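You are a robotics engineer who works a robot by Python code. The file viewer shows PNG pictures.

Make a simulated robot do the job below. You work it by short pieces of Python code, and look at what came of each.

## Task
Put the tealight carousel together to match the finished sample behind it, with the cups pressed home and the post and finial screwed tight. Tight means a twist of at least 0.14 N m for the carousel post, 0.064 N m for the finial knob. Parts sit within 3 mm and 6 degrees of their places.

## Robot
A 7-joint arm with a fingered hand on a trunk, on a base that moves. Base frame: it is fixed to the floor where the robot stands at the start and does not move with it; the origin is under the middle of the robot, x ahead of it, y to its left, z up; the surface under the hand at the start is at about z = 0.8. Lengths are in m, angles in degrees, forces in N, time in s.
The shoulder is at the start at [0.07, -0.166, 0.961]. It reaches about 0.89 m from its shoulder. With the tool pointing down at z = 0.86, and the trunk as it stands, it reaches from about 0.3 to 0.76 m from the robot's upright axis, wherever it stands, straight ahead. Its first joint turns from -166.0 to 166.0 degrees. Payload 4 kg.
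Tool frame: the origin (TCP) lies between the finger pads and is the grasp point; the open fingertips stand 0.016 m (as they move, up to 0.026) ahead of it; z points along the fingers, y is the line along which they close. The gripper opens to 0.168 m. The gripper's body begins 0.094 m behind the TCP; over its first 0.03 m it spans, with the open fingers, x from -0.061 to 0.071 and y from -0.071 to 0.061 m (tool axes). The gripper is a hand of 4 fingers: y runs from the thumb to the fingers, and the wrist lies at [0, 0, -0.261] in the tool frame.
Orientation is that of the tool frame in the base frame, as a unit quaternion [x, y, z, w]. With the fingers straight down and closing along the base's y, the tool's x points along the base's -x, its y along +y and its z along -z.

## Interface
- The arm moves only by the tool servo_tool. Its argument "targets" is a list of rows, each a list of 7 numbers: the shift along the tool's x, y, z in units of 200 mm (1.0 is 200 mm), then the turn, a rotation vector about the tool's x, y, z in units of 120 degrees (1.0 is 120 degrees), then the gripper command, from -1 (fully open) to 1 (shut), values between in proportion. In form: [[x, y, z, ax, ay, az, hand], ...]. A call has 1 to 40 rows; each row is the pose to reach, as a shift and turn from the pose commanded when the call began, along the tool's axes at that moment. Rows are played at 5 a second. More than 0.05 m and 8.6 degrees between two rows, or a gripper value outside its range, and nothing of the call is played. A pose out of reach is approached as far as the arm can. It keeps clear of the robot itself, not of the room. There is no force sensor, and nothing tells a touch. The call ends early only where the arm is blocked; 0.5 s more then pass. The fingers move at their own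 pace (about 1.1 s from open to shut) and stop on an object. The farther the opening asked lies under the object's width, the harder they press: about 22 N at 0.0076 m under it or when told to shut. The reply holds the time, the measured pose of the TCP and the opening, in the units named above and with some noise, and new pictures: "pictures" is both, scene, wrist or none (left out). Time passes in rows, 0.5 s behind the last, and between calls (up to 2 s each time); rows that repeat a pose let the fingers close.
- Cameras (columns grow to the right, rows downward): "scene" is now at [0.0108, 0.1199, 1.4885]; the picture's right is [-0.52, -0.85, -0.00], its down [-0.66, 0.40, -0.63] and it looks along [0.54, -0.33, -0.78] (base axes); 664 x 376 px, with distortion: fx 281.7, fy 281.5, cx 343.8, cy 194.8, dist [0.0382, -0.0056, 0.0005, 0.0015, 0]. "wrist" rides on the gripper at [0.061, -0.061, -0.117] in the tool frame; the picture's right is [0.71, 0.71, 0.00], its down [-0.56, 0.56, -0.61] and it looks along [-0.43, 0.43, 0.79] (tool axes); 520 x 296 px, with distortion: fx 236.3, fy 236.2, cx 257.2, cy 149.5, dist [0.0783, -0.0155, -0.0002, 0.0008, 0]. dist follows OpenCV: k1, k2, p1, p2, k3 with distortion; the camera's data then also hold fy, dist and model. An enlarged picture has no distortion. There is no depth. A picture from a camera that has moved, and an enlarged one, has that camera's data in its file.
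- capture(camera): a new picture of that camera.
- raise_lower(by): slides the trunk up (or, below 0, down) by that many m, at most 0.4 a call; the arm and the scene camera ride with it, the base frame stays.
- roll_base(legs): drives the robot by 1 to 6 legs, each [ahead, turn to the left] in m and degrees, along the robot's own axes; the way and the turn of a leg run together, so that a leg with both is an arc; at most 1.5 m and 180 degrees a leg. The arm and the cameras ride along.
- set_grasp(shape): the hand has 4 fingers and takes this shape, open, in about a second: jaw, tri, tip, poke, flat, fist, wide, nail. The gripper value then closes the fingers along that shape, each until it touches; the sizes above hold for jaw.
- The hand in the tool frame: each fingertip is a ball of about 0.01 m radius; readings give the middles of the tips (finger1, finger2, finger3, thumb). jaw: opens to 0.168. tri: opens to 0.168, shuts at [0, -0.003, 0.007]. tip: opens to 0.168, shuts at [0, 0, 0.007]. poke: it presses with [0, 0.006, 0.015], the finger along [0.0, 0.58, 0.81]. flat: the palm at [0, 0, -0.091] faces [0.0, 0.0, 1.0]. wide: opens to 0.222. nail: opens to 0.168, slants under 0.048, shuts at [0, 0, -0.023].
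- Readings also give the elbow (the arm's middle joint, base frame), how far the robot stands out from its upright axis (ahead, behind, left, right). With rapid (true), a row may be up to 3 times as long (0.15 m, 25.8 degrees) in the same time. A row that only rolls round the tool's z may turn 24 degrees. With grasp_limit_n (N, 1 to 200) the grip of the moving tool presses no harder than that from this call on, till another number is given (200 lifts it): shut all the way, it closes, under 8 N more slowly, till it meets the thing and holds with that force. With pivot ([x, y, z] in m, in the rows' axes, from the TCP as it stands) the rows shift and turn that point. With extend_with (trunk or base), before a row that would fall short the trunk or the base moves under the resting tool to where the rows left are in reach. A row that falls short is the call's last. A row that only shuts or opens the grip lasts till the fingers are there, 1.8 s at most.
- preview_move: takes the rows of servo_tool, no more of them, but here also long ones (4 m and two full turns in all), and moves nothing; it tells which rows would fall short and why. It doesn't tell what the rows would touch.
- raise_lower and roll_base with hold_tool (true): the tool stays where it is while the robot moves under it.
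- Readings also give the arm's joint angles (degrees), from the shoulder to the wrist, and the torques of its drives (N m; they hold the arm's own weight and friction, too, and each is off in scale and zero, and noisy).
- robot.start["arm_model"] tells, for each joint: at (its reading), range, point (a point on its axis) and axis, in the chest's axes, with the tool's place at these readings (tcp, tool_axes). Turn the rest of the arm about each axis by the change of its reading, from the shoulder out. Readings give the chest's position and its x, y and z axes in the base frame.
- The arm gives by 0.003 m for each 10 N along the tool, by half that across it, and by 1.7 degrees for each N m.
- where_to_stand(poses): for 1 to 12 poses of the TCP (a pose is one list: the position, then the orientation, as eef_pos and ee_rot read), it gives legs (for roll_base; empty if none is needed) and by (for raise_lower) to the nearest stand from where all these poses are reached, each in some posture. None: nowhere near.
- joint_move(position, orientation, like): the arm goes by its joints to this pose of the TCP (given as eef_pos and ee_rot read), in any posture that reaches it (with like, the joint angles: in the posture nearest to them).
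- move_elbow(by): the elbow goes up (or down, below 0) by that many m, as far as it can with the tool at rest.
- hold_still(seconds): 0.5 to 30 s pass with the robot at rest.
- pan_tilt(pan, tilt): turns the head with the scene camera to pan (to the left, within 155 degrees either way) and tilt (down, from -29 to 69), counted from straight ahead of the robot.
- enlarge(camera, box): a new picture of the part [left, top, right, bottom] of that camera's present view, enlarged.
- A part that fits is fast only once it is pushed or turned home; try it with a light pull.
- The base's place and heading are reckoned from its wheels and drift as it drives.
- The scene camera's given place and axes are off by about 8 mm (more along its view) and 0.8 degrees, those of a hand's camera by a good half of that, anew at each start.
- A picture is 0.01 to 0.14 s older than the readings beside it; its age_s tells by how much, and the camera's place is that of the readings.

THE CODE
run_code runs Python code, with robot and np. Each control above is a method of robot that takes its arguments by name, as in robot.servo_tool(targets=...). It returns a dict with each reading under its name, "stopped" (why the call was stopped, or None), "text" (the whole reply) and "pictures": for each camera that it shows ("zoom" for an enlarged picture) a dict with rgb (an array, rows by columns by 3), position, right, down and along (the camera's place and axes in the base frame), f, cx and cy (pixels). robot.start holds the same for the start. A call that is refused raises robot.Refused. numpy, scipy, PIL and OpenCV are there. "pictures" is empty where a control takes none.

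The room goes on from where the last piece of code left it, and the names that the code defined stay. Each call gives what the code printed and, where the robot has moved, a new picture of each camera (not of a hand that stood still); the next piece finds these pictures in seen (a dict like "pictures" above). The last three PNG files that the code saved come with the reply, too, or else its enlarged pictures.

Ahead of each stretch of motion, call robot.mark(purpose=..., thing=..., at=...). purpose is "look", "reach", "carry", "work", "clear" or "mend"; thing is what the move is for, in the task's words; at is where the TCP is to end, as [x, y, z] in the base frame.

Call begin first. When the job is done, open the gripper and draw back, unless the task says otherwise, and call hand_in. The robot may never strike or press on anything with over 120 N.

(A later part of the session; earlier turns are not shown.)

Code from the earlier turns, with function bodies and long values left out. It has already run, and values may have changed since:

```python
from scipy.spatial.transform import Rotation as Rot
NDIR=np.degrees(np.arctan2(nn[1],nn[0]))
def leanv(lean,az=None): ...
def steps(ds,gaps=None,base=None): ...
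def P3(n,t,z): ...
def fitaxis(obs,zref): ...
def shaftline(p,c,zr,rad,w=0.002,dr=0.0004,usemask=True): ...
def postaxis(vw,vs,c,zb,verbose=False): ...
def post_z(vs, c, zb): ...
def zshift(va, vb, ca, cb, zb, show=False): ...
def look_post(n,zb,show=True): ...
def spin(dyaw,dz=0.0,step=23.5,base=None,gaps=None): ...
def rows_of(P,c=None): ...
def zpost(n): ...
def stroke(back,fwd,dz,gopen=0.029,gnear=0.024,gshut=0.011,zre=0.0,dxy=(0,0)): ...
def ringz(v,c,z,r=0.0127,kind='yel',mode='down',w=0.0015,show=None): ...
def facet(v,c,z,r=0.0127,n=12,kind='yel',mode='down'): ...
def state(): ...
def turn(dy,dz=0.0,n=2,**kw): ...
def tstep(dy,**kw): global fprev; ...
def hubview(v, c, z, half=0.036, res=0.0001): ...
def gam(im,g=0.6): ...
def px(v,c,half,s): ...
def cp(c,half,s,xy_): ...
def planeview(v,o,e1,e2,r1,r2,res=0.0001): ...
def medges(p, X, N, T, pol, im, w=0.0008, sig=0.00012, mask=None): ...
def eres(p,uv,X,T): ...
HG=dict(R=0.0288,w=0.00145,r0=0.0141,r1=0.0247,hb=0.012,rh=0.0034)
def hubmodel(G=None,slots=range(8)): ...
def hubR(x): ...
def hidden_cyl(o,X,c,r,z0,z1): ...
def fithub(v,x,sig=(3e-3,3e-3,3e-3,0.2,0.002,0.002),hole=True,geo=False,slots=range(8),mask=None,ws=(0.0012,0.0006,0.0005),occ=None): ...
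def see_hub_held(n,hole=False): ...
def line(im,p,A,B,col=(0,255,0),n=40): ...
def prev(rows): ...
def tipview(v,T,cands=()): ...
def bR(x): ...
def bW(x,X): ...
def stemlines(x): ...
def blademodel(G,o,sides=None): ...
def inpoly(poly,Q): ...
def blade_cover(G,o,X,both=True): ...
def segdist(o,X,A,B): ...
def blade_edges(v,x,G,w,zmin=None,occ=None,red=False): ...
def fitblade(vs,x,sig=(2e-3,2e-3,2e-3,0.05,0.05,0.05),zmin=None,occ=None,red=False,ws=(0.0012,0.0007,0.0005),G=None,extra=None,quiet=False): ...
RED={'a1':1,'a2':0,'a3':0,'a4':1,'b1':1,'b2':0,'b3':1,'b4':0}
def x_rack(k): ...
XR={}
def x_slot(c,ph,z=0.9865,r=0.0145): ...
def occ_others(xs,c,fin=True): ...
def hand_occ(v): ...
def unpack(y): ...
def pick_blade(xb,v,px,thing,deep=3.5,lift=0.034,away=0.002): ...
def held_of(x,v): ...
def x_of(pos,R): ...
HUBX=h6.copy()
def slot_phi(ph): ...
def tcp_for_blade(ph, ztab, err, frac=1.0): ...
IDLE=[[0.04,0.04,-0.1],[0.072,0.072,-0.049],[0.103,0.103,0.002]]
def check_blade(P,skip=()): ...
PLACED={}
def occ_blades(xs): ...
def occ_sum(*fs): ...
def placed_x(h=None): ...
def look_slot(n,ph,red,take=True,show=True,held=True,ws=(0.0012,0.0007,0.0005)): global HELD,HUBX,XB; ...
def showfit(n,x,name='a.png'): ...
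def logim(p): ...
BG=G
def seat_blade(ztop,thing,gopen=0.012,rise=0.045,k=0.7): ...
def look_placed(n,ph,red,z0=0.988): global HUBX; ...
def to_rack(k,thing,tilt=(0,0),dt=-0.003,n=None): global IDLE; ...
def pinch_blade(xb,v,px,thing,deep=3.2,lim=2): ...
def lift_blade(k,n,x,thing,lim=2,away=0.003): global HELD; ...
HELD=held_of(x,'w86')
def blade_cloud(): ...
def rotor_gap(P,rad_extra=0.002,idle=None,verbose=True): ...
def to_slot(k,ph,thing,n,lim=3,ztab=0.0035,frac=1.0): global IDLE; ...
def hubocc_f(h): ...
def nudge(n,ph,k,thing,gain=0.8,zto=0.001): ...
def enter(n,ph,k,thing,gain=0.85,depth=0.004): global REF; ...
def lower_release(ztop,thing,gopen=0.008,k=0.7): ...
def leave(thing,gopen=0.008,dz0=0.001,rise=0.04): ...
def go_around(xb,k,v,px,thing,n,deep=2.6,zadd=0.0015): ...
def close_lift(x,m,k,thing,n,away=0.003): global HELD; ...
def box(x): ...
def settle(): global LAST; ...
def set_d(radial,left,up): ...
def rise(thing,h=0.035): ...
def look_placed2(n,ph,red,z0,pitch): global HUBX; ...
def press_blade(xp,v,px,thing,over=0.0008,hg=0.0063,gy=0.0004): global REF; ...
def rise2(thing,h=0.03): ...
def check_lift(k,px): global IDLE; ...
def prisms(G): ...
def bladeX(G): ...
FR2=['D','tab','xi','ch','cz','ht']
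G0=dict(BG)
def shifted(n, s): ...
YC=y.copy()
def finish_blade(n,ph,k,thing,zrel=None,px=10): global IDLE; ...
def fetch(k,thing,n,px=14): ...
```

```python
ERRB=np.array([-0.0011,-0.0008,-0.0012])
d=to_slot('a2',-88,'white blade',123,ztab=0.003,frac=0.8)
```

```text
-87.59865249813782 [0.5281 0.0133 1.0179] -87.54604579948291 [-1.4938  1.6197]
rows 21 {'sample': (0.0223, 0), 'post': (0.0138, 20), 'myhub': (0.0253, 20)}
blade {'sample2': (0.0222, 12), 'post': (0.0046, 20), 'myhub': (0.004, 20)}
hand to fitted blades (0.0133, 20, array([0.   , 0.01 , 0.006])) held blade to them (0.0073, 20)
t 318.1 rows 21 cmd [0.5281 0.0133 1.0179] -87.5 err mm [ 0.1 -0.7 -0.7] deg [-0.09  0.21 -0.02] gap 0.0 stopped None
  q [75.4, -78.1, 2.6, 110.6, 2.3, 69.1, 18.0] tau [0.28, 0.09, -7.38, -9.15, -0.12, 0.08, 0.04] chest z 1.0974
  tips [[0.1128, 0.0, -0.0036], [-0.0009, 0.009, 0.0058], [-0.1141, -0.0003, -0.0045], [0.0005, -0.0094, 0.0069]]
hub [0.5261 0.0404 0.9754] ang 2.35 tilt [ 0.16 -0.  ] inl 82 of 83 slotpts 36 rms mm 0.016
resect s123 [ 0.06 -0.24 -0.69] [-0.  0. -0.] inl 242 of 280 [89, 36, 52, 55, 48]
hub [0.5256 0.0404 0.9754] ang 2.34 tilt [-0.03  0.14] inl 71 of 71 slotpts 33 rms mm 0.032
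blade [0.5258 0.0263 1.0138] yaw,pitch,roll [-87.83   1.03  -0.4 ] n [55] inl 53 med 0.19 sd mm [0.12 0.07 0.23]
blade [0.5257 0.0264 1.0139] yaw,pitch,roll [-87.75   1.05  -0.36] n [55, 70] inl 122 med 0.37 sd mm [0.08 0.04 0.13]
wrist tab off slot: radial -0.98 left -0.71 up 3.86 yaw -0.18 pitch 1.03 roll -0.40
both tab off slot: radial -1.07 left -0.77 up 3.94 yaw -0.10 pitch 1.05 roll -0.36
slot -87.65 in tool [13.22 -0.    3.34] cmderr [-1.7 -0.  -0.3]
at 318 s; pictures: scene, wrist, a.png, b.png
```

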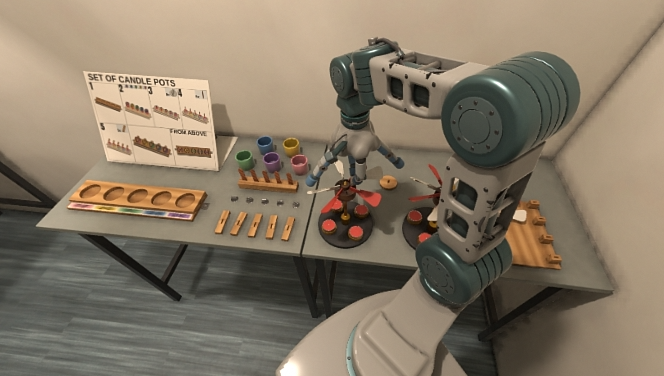

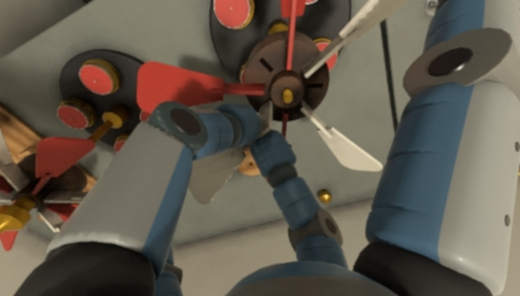

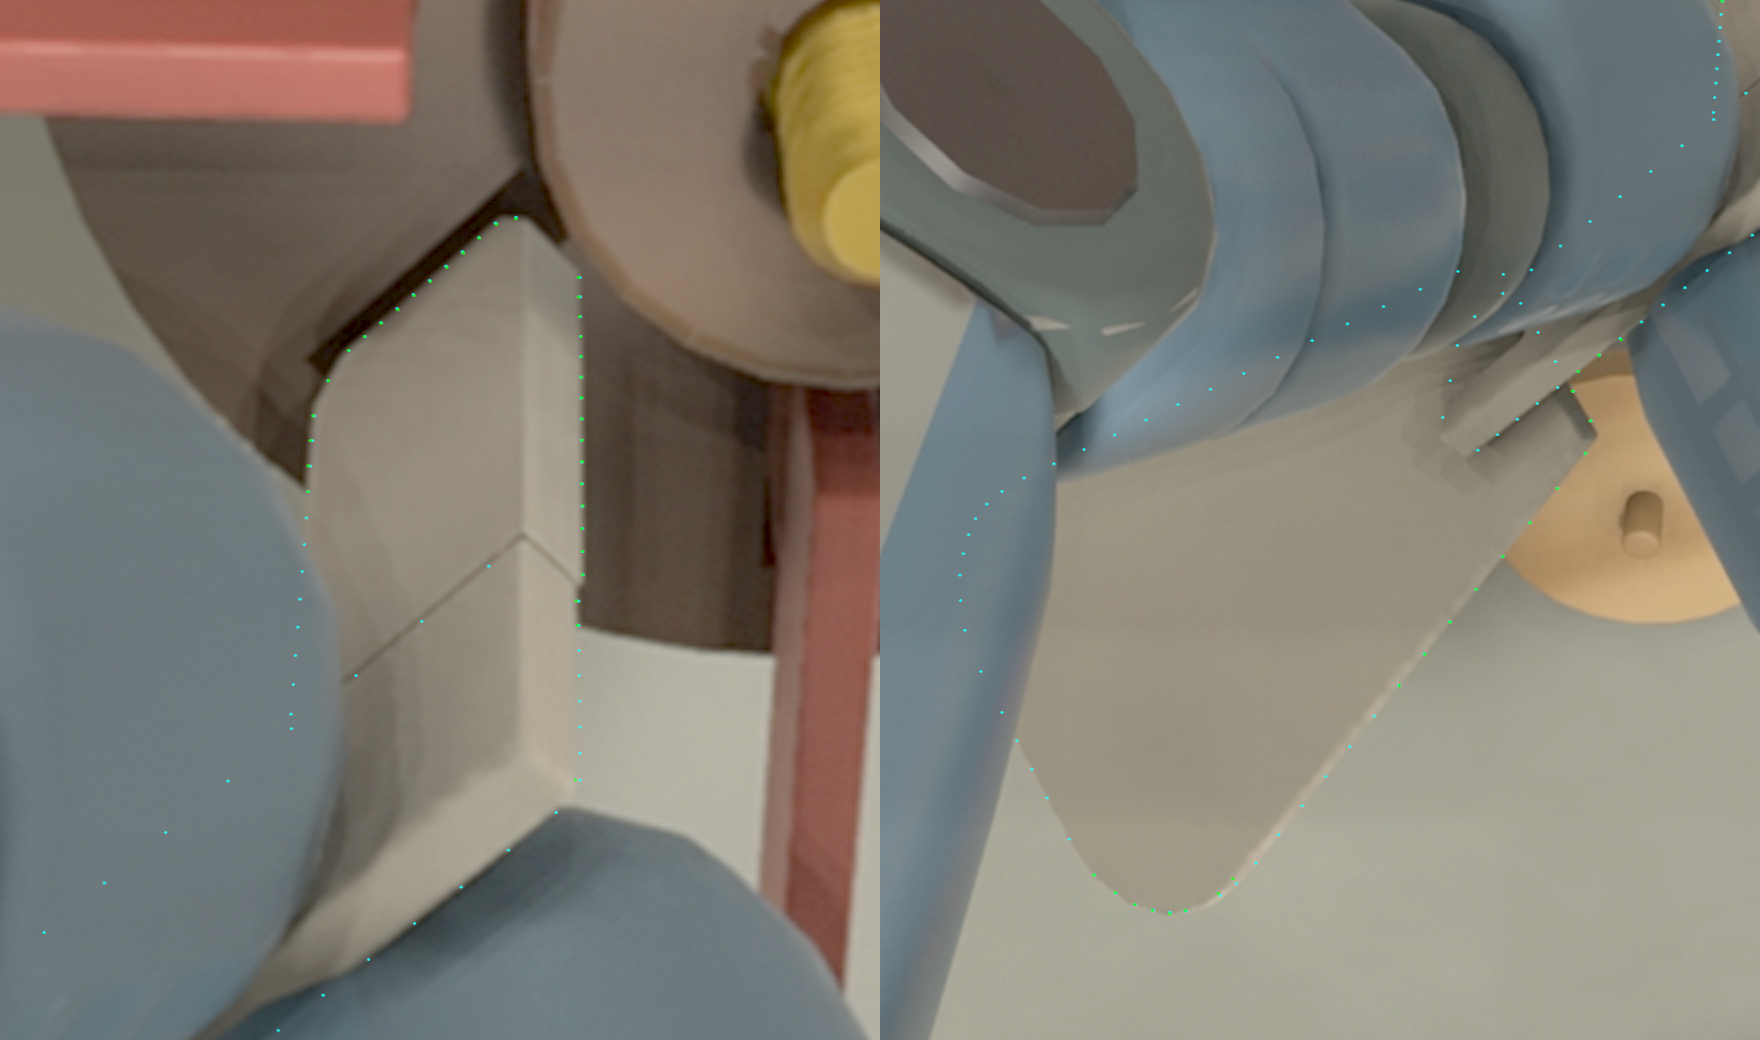

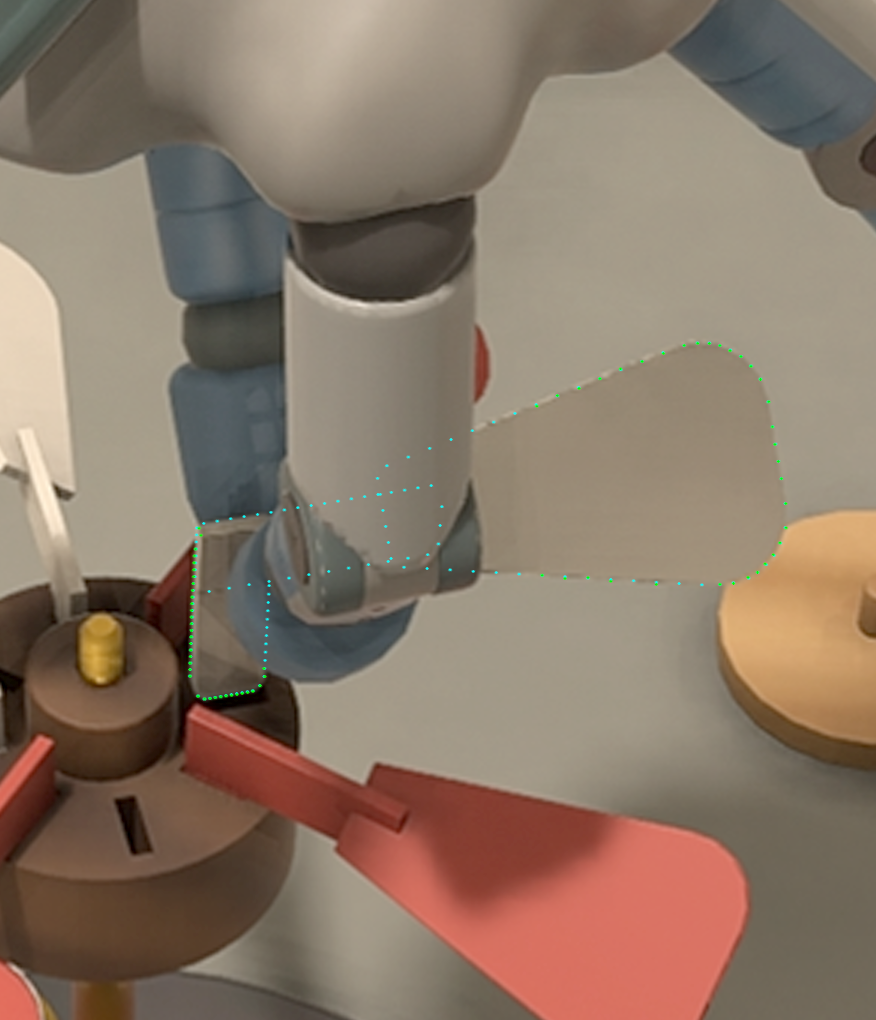

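```python
def align_finish(n,ph,k,thing):
    R=Rot.from_rotvec([0,0,np.radians(look_slot.ph)]).inv(); e=R.apply(look_slot.d)
    if abs(e[0])>0.0008 or abs(e[1])>0.00055:
        nudge(n,ph,k,thing,gain=0.75,zto=0.0018); e=R.apply(look_slot.d)
        assert abs(e[0])<0.0008 and abs(e[1])<0.0006 and e[2]<0,e
    return finish_blade(n+1,ph,k,thing)
xp=align_finish(124,-88,'a2','white blade')
```

```text
t 318.7 rows 2 cmd [0.5287 0.0126 1.0158] -87.5 err mm [-0.6  0.3 -1.3] deg [-0.08  0.21  0.14] gap 0.0 stopped None
  q [75.5, -77.9, 2.8, 110.8, 2.2, 68.5, 17.8] tau [0.19, 0.43, -7.61, -9.5, 0.06, 0.22, -0.01] chest z 1.0974
  tips [[0.1128, 0.0, -0.0036], [-0.0009, 0.009, 0.0058], [-0.1141, -0.0003, -0.0045], [0.0005, -0.0094, 0.0069]]
hub [0.5262 0.0409 0.9758] ang 2.38 tilt [ 0.07 -0.01] inl 80 of 81 slotpts 36 rms mm 0.013
resect s124 [ 0.06 -0.24 -0.62] [-0.  0. -0.] inl 245 of 277 [87, 36, 52, 54, 48]
hub [0.5256 0.0404 0.9754] ang 2.37 tilt [0.06 0.17] inl 70 of 70 slotpts 32 rms mm 0.022
blade [0.5268 0.0254 1.0112] yaw,pitch,roll [-87.74   0.97  -0.27] n [55] inl 53 med 0.25 sd mm [0.13 0.07 0.23]
blade [0.5266 0.0255 1.0113] yaw,pitch,roll [-87.71   1.05  -0.26] n [55, 70] inl 120 med 0.36 sd mm [0.08 0.04 0.13]
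wrist tab off slot: radial 0.01 left 0.30 up 1.22 yaw -0.13 pitch 0.97 roll -0.27
both tab off slot: radial -0.14 left 0.20 up 1.38 yaw -0.09 pitch 1.05 roll -0.26
slot -87.62 in tool [13.19  0.01  3.36] cmderr [-1.4 -0.1 -0.7]
t 319.5 rows 3 cmd [0.5285 0.0124 1.0104] -87.5 err mm [ 0.4 -1.8  1.2] deg [-0.09  0.21 -0.02] gap 0.0 stopped None
  q [75.6, -77.9, 3.2, 111.4, 2.1, 67.6, 17.7] tau [-0.07, -0.28, -7.4, -8.97, -0.07, 0.02, 0.05] chest z 1.0974
  tips [[0.1128, 0.0, -0.0036], [-0.0009, 0.009, 0.0058], [-0.1141, -0.0003, -0.0045], [0.0005, -0.0094, 0.0069]]
force [ 0.8 -1.2  1. ]
hub [0.5262 0.0406 0.9762] ang 2.35 tilt [0.1  0.02] inl 79 of 80 slotpts 36 rms mm 0.015
resect s125 [ 0.19 -0.28 -0.7 ] [-0.  0. -0.] inl 241 of 277 [86, 36, 52, 55, 48]
hub [0.5256 0.0404 0.9754] ang 2.32 tilt [-0.05  0.13] inl 64 of 64 slotpts 28 rms mm 0.032
blade [0.5266 0.0243 1.0069] yaw,pitch,roll [-87.73   2.72  -0.3 ] n [42] inl 41 med 0.27 sd mm [0.29 0.24 0.54]
blade [0.5266 0.0244 1.0072] yaw,pitch,roll [-87.79   2.82  -0.52] n [43, 58] inl 98 med 0.22 sd mm [0.08 0.05 0.16]
wrist tab off slot: radial 0.08 left 0.16 up -3.14 yaw -0.08 pitch 2.72 roll -0.30
both tab off slot: radial -0.11 left -0.06 up -2.89 yaw -0.14 pitch 2.82 roll -0.52
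slot -87.65 in tool [13.19 -0.09  2.75] cmderr [-1.2 -1.1 -0.1]
depth mm 2.9 slip in the pinch mm -0.61
release at 0.9984
hand to fitted blades (-0.0014, 0, array([0.   , 0.013, 0.006])) held blade to them (9, 0)
t 321.4 rows 4 cmd [0.5286 0.0124 1.0016] -87.5 err mm [-0.1 -0.4 -0.7] deg [-0.09  0.21 -0.02] gap 0.0059 stopped None
  q [75.7, -78.0, 3.9, 112.5, 2.0, 65.8, 17.9] tau [-0.01, -0.07, -7.39, -9.24, 0.0, 0.13, 0.04] chest z 1.0974
  tips [[0.1223, 0.0001, -0.0123], [-0.0002, 0.0126, 0.0071], [-0.1235, -0.0002, -0.0131], [0.0, -0.013, 0.0065]]
resect s126 [ 0.18 -0.23 -0.69] [-0.  0. -0.] inl 238 of 275 [87, 36, 52, 52, 48]
hub [0.5258 0.041  0.9757] ang 2.31 tilt [0.09 0.14] inl 75 of 76 slotpts 36 rms mm 0.014
hub [0.5256 0.0404 0.9754] ang 2.31 tilt [-0.13  0.1 ] inl 62 of 62 slotpts 29 rms mm 0.033
inliers 78 stem top over hub top mm 22.26 r 15.91 yaw off 0.09 pitch,roll [ 3.62 -1.08] in tool [13.22 -0.2   3.18]
up [-0.7  3.3  9.3] down [-1.1  4.7 -1.7]
t 323.9 rows 7 cmd [0.5275 0.017  1.    ] -87.5 err mm [-1.8 -1.8  1. ] deg [-0.08  0.05 -0.02] gap 0.0 stopped None
  q [75.1, -78.3, 3.5, 113.0, 1.9, 65.6, 18.8] tau [-0.21, 0.02, -6.82, -8.1, -0.07, 0.2, 0.04] chest z 1.0975
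  tips [[0.1174, 0.0003, -0.0072], [0.0001, 0.0057, 0.006], [-0.1192, -0.0001, -0.0074], [-0.0006, -0.0061, 0.0063]]
force [ 1.  -0.   2.2]
resect s127 [ 0.15 -0.28 -0.64] [-0.01  0.   -0.  ] inl 237 of 276 [86, 37, 52, 53, 48]
hub [0.5259 0.0402 0.9757] ang 1.28 tilt [ 0.89 -0.02] inl 74 of 74 slotpts 36 rms mm 0.015
hub [0.5257 0.0401 0.9754] ang 1.32 tilt [ 0.57 -0.22] inl 63 of 63 slotpts 29 rms mm 0.028
inliers 56 stem top over hub top mm 11.8 r 14.67 yaw off 0.56 pitch,roll [1.12 0.09] in tool [ 9.49  0.85 12.87]
at 324 s; pictures: scene, wrist, a.png, b.png
```

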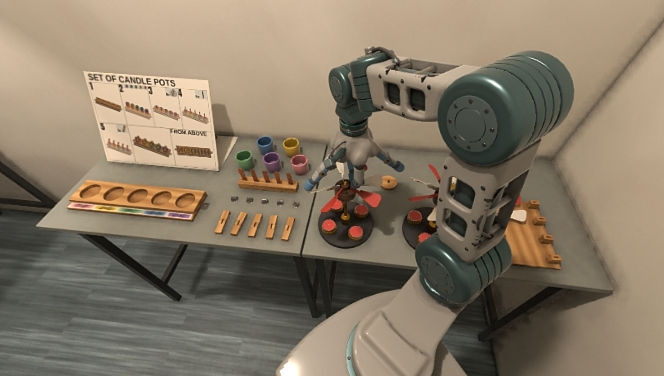

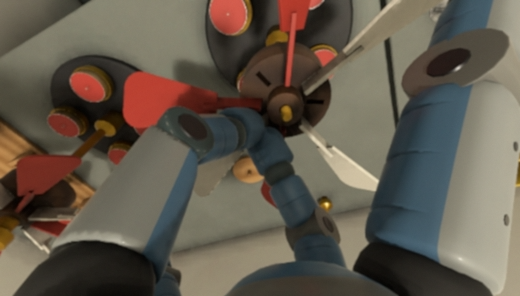

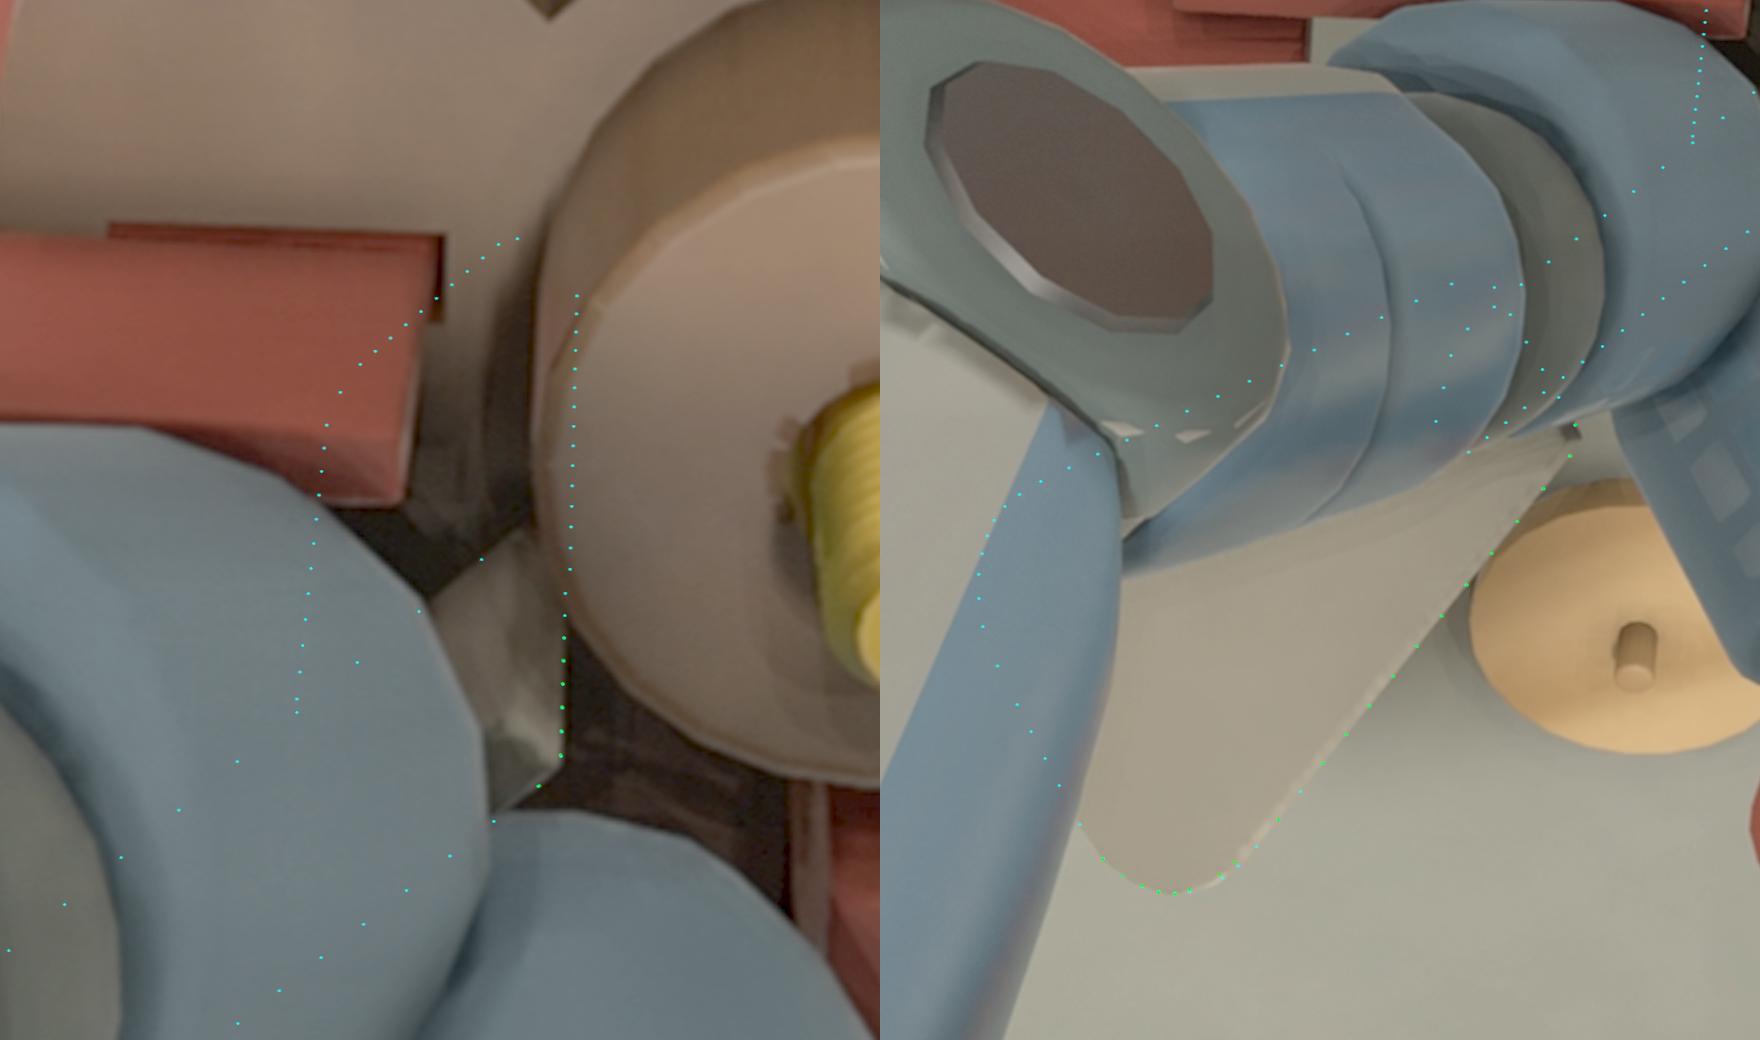

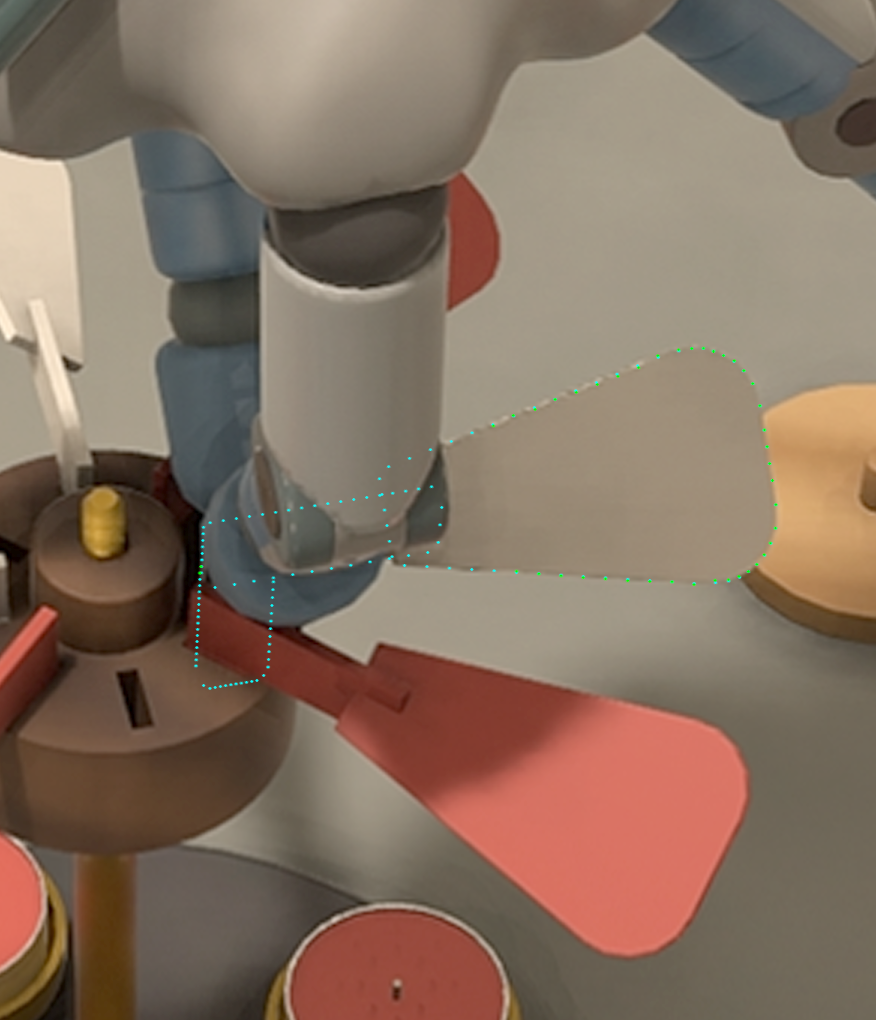

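```python
PLACED[-86.5]=('a2',0.001)
rise2('white blade')
xp=look_placed2(128,-88,False,0.9875,2)
fetch('a3','white blade',129)
d=to_slot('a3',-178,'white blade',132,ztab=0.003,frac=0.8)
```

```text
resect s128 [ 0.2  -0.22 -0.68] [-0.  0. -0.] inl 246 of 276 [86, 36, 52, 54, 48]
hub [0.5261 0.0408 0.9756] ang 1.44 tilt [ 0.14 -0.  ] inl 88 of 88 slotpts 37 rms mm 0.014
hub [0.5257 0.0406 0.9754] ang 1.38 tilt [-0.02  0.12] inl 68 of 69 slotpts 29 rms mm 0.023
inliers 14 stem top over hub top mm 12.27 r 15.26 yaw off -0.3 pitch,roll [ 2.02 -0.  ] in tool [ 9.73  2.09 40.51]
rows 18 {'sample': (0.0181, 17), 'sample2': (0.0285, 5), 'post': (0.0269, 0), 'myrotor': (0.0177, 0)}
t 329.3 rows 18 cmd [ 0.4511 -0.4136  0.875 ] -108.1 err mm [-1.9 -0.9 -0.2] deg [-0.27 -0.04 -0.07] gap 0.0225 stopped None
  q [110.0, -47.0, 35.1, 94.9, -1.2, 50.4, -24.2] tau [-0.2, 0.38, -12.16, -8.78, -0.15, 0.16, 0.04] chest z 1.0983
  tips [[0.1241, 0.0, -0.0114], [-0.0004, 0.0199, 0.0058], [-0.1233, -0.0003, -0.0129], [0.0, -0.0202, 0.0056]]
blade [ 0.4536 -0.4005  0.8451] yaw,pitch,roll [-108.      1.75   -0.25] n [57] inl 57 med 0.15 sd mm [0.13 0.17 0.41]
off the scene fit [-0.9  0.8  1.1] cmderr [-1.7 -1.  -0.2]
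t 330.6 rows 4 cmd [ 0.4497 -0.4126  0.8506] -108.1 err mm [-0.7 -1.8  0.8] deg [-0.18  0.02 -0.07] gap 0.0149 stopped None
  q [109.9, -46.8, 37.7, 95.9, -1.1, 46.8, -24.3] tau [-0.13, -0.07, -12.38, -7.57, -0.04, 0.09, 0.03] chest z 1.0983
  tips [[0.1209, 0.0002, -0.0105], [-0.0002, 0.0146, 0.0065], [-0.1207, -0.0002, -0.0103], [-0.0007, -0.0154, 0.0064]]
blade [ 0.4532 -0.4001  0.8457] yaw,pitch,roll [-108.      1.93   -0.89] n [56] inl 56 med 0.2 sd mm [0.14 0.16 0.35]
in tool [14.38  0.46  6.02] to go (n,t,z) [-0.34  0.46 -1.97] wall gap 123.4
t 333.4 rows 5 cmd [ 0.4489 -0.4141  0.8832] -108.1 err mm [-1.2 -0.7  0.7] deg [-0.18  0.02 -0.07] gap 0.0015 stopped None
  q [109.3, -45.9, 33.6, 95.4, -1.3, 51.3, -24.5] tau [-0.4, 0.24, -11.69, -8.85, -0.09, 0.16, 0.03] chest z 1.0983
  tips [[0.1112, 0.0, -0.0034], [-0.0006, 0.009, 0.0061], [-0.1104, -0.0004, -0.0022], [0.0006, -0.0093, 0.0059]]
blade [ 0.4524 -0.4012  0.8806] yaw,pitch,roll [-108.05    2.49    0.74] n [64] inl 64 med 0.16 sd mm [0.09 0.09 0.2 ]
in tool [14.49  0.3   3.36]
-178.55552553319365 [0.4977 0.041  1.0178] -178.58040059744965 [0.5385 1.2842]
rows 22 {'sample': (0.0225, 0), 'post': (0.014, 21), 'myhub': (0.0254, 21)}
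blade {'sample2': (0.0234, 12), 'post': (0.0043, 21), 'myhub': (0.004, 21)}
hand to fitted blades (0.0138, 21, array([ 0.   , -0.01 ,  0.006])) held blade to them (0.0075, 21)
t 338.3 rows 22 cmd [0.4977 0.041  1.0178] -178.6 err mm [-0.3 -0.4 -0.6] deg [-0.21 -0.02 -0.04] gap 0.0001 stopped None
  q [58.7, -62.9, -11.9, 126.1, -2.2, 66.9, 114.8] tau [-0.21, 0.14, -4.51, -9.26, 0.0, -0.06, 0.04] chest z 1.0978
  tips [[0.1112, 0.0, -0.0034], [-0.0006, 0.009, 0.0065], [-0.1104, -0.0004, -0.0022], [0.0006, -0.0093, 0.0059]]
hub [0.5256 0.0403 0.9758] ang 1.39 tilt [-0.08  0.01] inl 64 of 65 slotpts 18 rms mm 0.017
resect s132 [ 0.22 -0.31 -0.55] [-0.    0.01  0.  ] inl 213 of 236 [78, 36, 19, 55, 48]
hub [0.5257 0.0407 0.9754] ang 1.6 tilt [0.13 0.09] inl 13 of 14 slotpts 0 rms mm 0.033
blade [0.5108 0.0401 1.0129] yaw,pitch,roll [-178.72    2.16   -2.47] n [61] inl 61 med 0.16 sd mm [0.06 0.12 0.22]
blade [0.5108 0.0401 1.0129] yaw,pitch,roll [-178.75    2.18   -2.53] n [60, 21] inl 80 med 0.15 sd mm [0.05 0.09 0.16]
wrist tab off slot: radial -0.85 left -1.36 up 2.89 yaw -0.11 pitch 2.16 roll -2.47
both tab off slot: radial -0.86 left -1.37 up 2.92 yaw -0.15 pitch 2.18 roll -2.53
slot -178.61 in tool [14.76  0.88  3.17] cmderr [-1.7 -0.4 -1.3]
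at 338 s; pictures: scene, wrist, a.png, b.png
```

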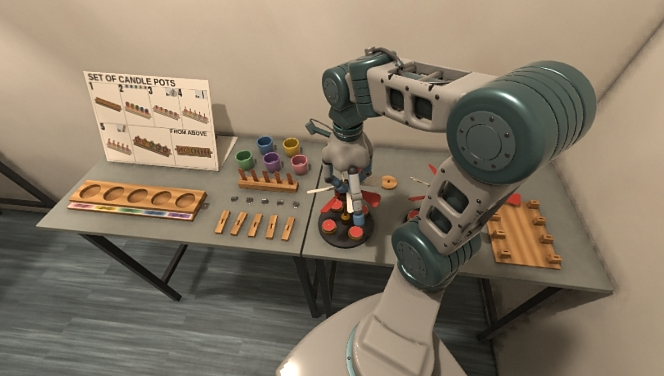

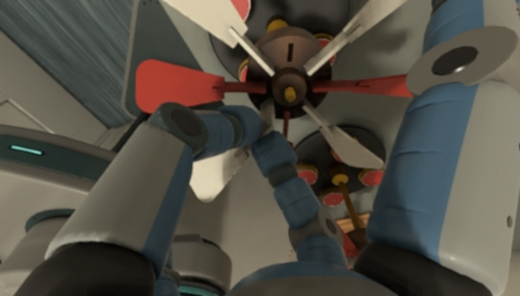

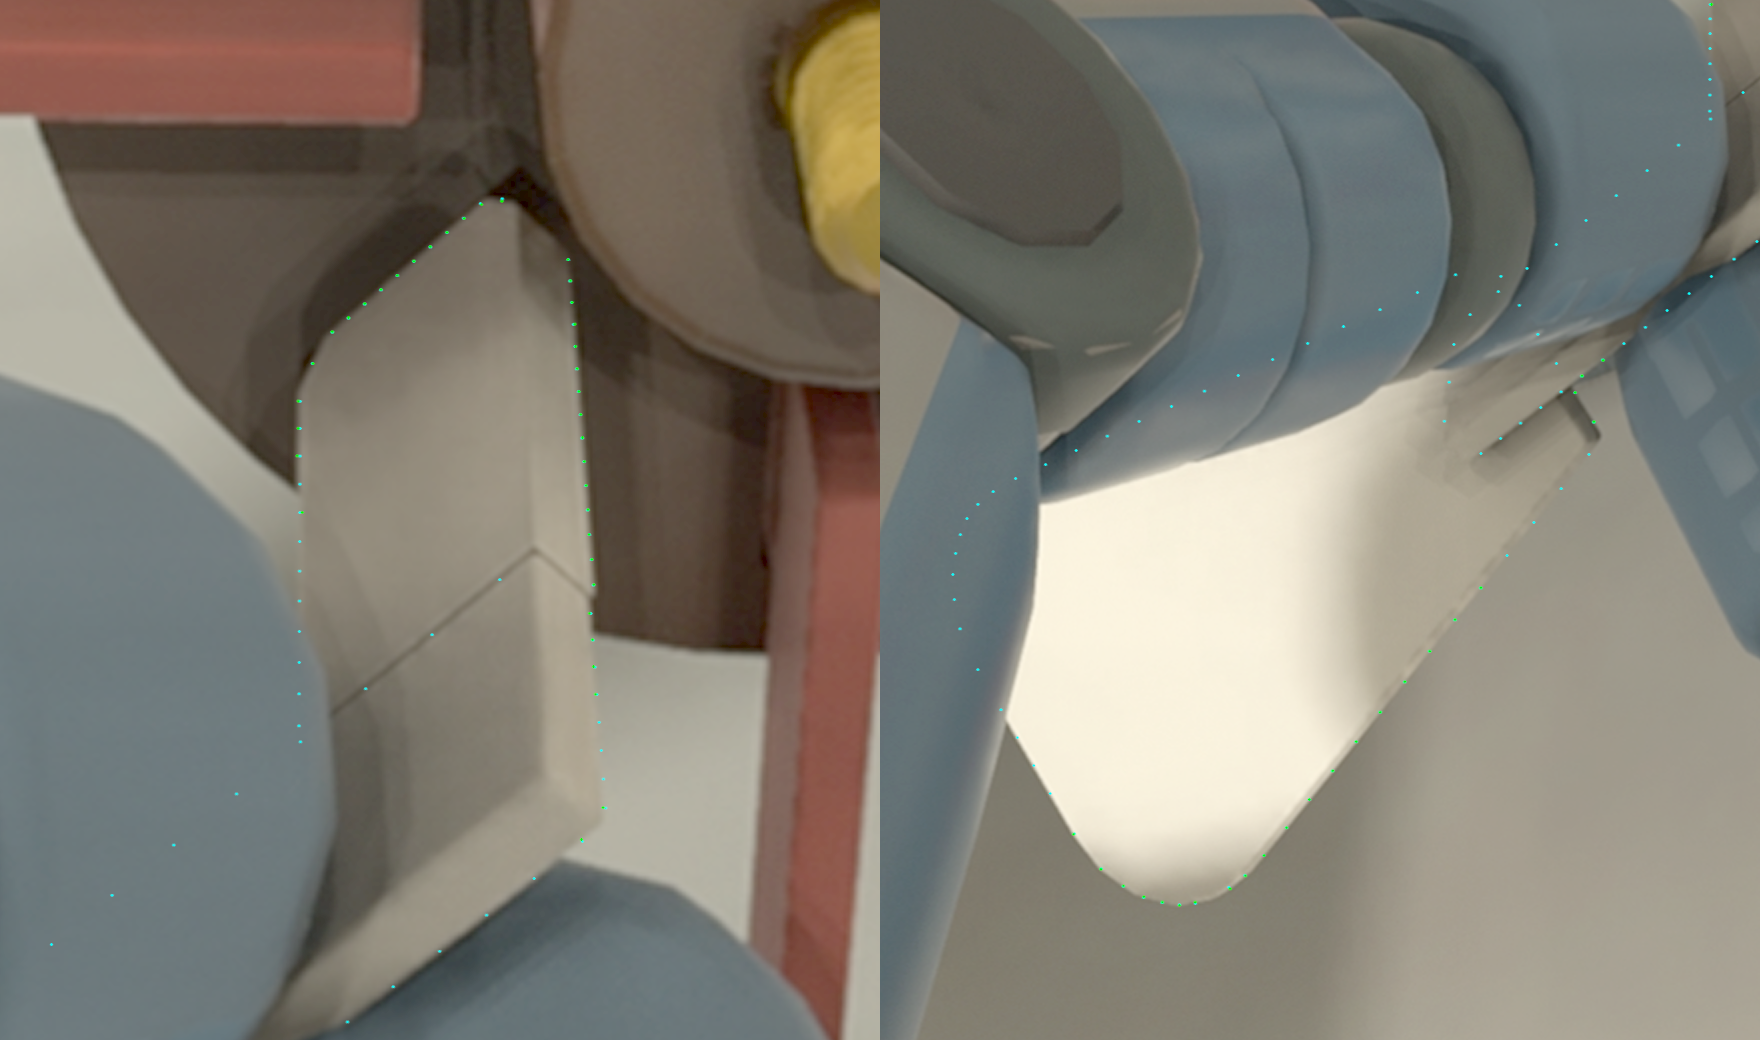

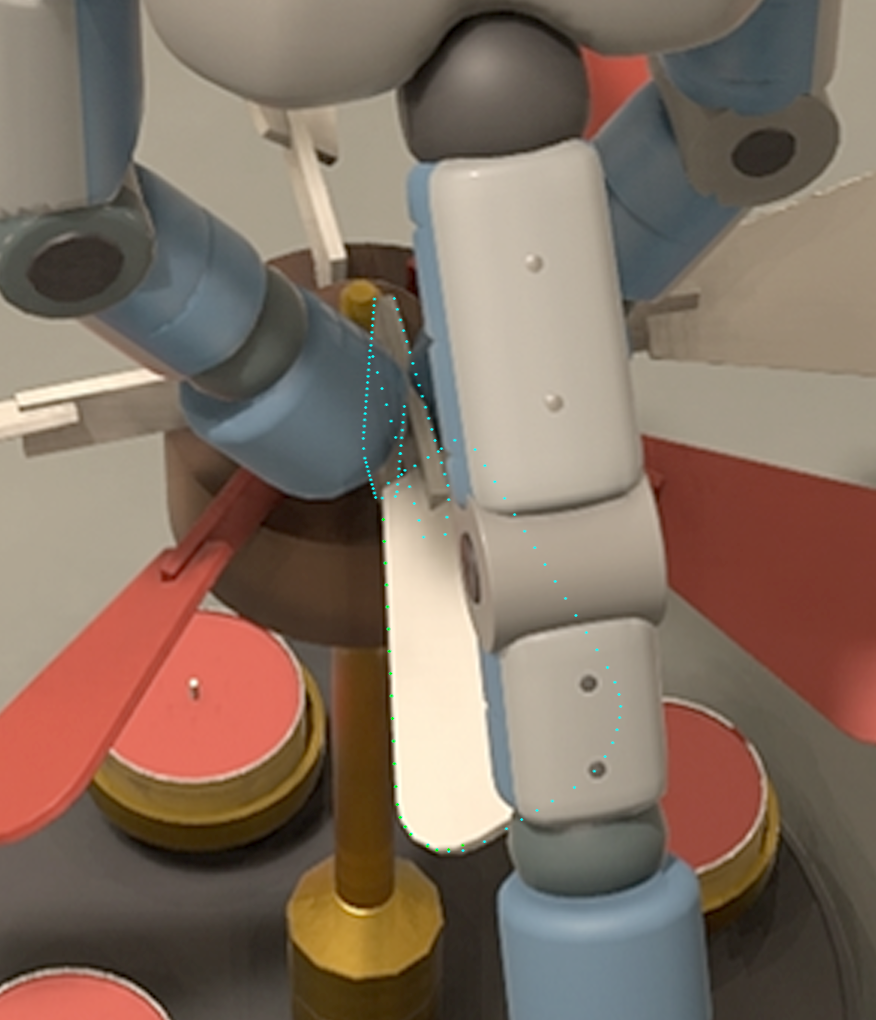

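```python
xp=align_finish(133,-178,'a3','white blade')
```

```text
t 338.9 rows 2 cmd [0.4971 0.04   1.0167] -178.6 err mm [-1.2 -0.6 -0.7] deg [-0.21 -0.13 -0.04] gap 0.0001 stopped None
  q [58.8, -62.9, -12.0, 126.3, -2.2, 66.7, 114.6] tau [0.17, 0.26, -4.46, -8.9, -0.08, -0.06, -0.02] chest z 1.0978
  tips [[0.1112, 0.0, -0.0034], [-0.0006, 0.009, 0.0065], [-0.1104, -0.0004, -0.0022], [0.0006, -0.0093, 0.0059]]
hub [0.5256 0.0409 0.9755] ang 1.4 tilt [-0.12 -0.07] inl 59 of 60 slotpts 18 rms mm 0.013
resect s133 [ 0.23 -0.26 -0.66] [-0.    0.01  0.  ] inl 210 of 235 [79, 37, 18, 53, 48]
hub [0.5257 0.0406 0.9754] ang 1.49 tilt [-0.12  0.07] inl 13 of 14 slotpts 0 rms mm 0.028
blade [0.5105 0.039  1.0121] yaw,pitch,roll [-178.65    2.3    -2.51] n [61] inl 61 med 0.16 sd mm [0.07 0.12 0.23]
blade [0.5105 0.039  1.012 ] yaw,pitch,roll [-178.7     2.24   -2.55] n [61, 22] inl 82 med 0.14 sd mm [0.05 0.09 0.16]
wrist tab off slot: radial -0.69 left -0.30 up 2.05 yaw -0.05 pitch 2.30 roll -2.51
both tab off slot: radial -0.64 left -0.27 up 1.96 yaw -0.10 pitch 2.24 roll -2.55
slot -178.6 in tool [14.75  0.9   3.23] cmderr [-1.3 -0.5 -1.1]
t 340.2 rows 4 cmd [0.4966 0.0398 1.0107] -178.6 err mm [-0.1 -0.9 -0.7] deg [-0.21 -0.02  0.07] gap 0.0001 stopped None
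  q [58.8, -62.9, -11.6, 127.1, -2.1, 65.5, 114.5] tau [0.15, 0.02, -4.7, -8.96, -0.06, -0.06, 0.02] chest z 1.0978
  tips [[0.1112, 0.0, -0.0034], [-0.0006, 0.009, 0.0065], [-0.1104, -0.0004, -0.0022], [0.0006, -0.0093, 0.0059]]
force [ 0.4 -0.2 -0.8]
hub [0.5259 0.0408 0.9758] ang 1.43 tilt [-0.1  -0.06] inl 55 of 56 slotpts 18 rms mm 0.017
resect s134 [ 0.2  -0.37 -0.55] [-0.01  0.01  0.  ] inl 211 of 236 [79, 37, 19, 53, 48]
hub [0.5257 0.0406 0.9754] ang 1.48 tilt [-0.14  0.01] inl 10 of 11 slotpts 0 rms mm 0.046
blade [0.5105 0.0392 1.0064] yaw,pitch,roll [-178.64    2.28   -3.46] n [42] inl 42 med 0.14 sd mm [0.22 0.29 0.52]
blade [0.5104 0.0389 1.0061] yaw,pitch,roll [-178.8     2.13   -3.54] n [43, 26] inl 68 med 0.19 sd mm [0.05 0.08 0.16]
wrist tab off slot: radial -0.67 left -1.02 up -3.59 yaw -0.07 pitch 2.28 roll -3.46
both tab off slot: radial -0.44 left -0.82 up -3.91 yaw -0.23 pitch 2.13 roll -3.54
slot -178.57 in tool [14.78  0.71  3.35] cmderr [-0.9 -0.5 -1. ]
depth mm 3.9 slip in the pinch mm 0.12
release at 0.9979
hand to fitted blades (0.0007, 0, array([0.   , 0.013, 0.006])) held blade to them (9, 0)
t 341.9 rows 4 cmd [0.4963 0.0392 1.0025] -178.6 err mm [-0.5 -0.7  0. ] deg [-0.21 -0.02  0.07] gap 0.0071 stopped None
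  q [58.9, -62.9, -11.1, 128.4, -2.0, 63.7, 114.2] tau [-0.14, 0.05, -4.68, -9.04, -0.05, 0.01, -0.01] chest z 1.0978
  tips [[0.1213, -0.0006, -0.0104], [-0.0002, 0.013, 0.0076], [-0.1212, -0.0001, -0.0098], [0.0, -0.0126, 0.0054]]
resect s135 [ 0.21 -0.26 -0.55] [-0.01  0.01  0.01] inl 206 of 230 [80, 35, 20, 47, 48]
hub [0.5259 0.041  0.9759] ang 2.58 tilt [-0.16  0.05] inl 59 of 59 slotpts 22 rms mm 0.022
hub [0.5256 0.0405 0.9754] ang 2.52 tilt [-0.01  0.01] inl 9 of 9 slotpts 0 rms mm 0.023
inliers 40 stem top over hub top mm 18.12 r 15.75 yaw off -0.35 pitch,roll [ 0.75 -0.43] in tool [14.82 -0.11  7.9 ]
up [4.8 0.5 5.1] down [ 5.9  1.7 -2.2]
t 344.5 rows 7 cmd [0.5022 0.0409 1.0003] -178.6 err mm [-1.5  1.2 -0.2] deg [-0.21 -0.02  0.07] gap 0.0003 stopped None
  q [58.4, -62.2, -10.0, 127.5, -1.9, 63.5, 114.0] tau [0.28, 0.24, -4.36, -8.17, -0.03, -0.1, 0.01] chest z 1.0978
  tips [[0.12, -0.0001, -0.0089], [-0.0001, 0.0043, 0.0057], [-0.1156, -0.0004, -0.0058], [0.0002, -0.0059, 0.0056]]
force [0.2 0.9 1.8]
resect s136 [ 0.18 -0.25 -0.62] [-0.    0.01  0.  ] inl 207 of 233 [79, 35, 21, 50, 48]
hub [0.5249 0.041  0.9754] ang 1.99 tilt [-0.08 -0.66] inl 50 of 50 slotpts 18 rms mm 0.023
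hub [0.5254 0.0404 0.9754] ang 3.4 tilt [ 0.04 -0.05] inl 14 of 14 slotpts 0 rms mm 0.036
inliers 47 stem top over hub top mm 11.75 r 14.85 yaw off -0.01 pitch,roll [0.69 1.18] in tool [ 9.8   0.07 13.29]
at 345 s; pictures: scene, wrist, a.png, b.png
```

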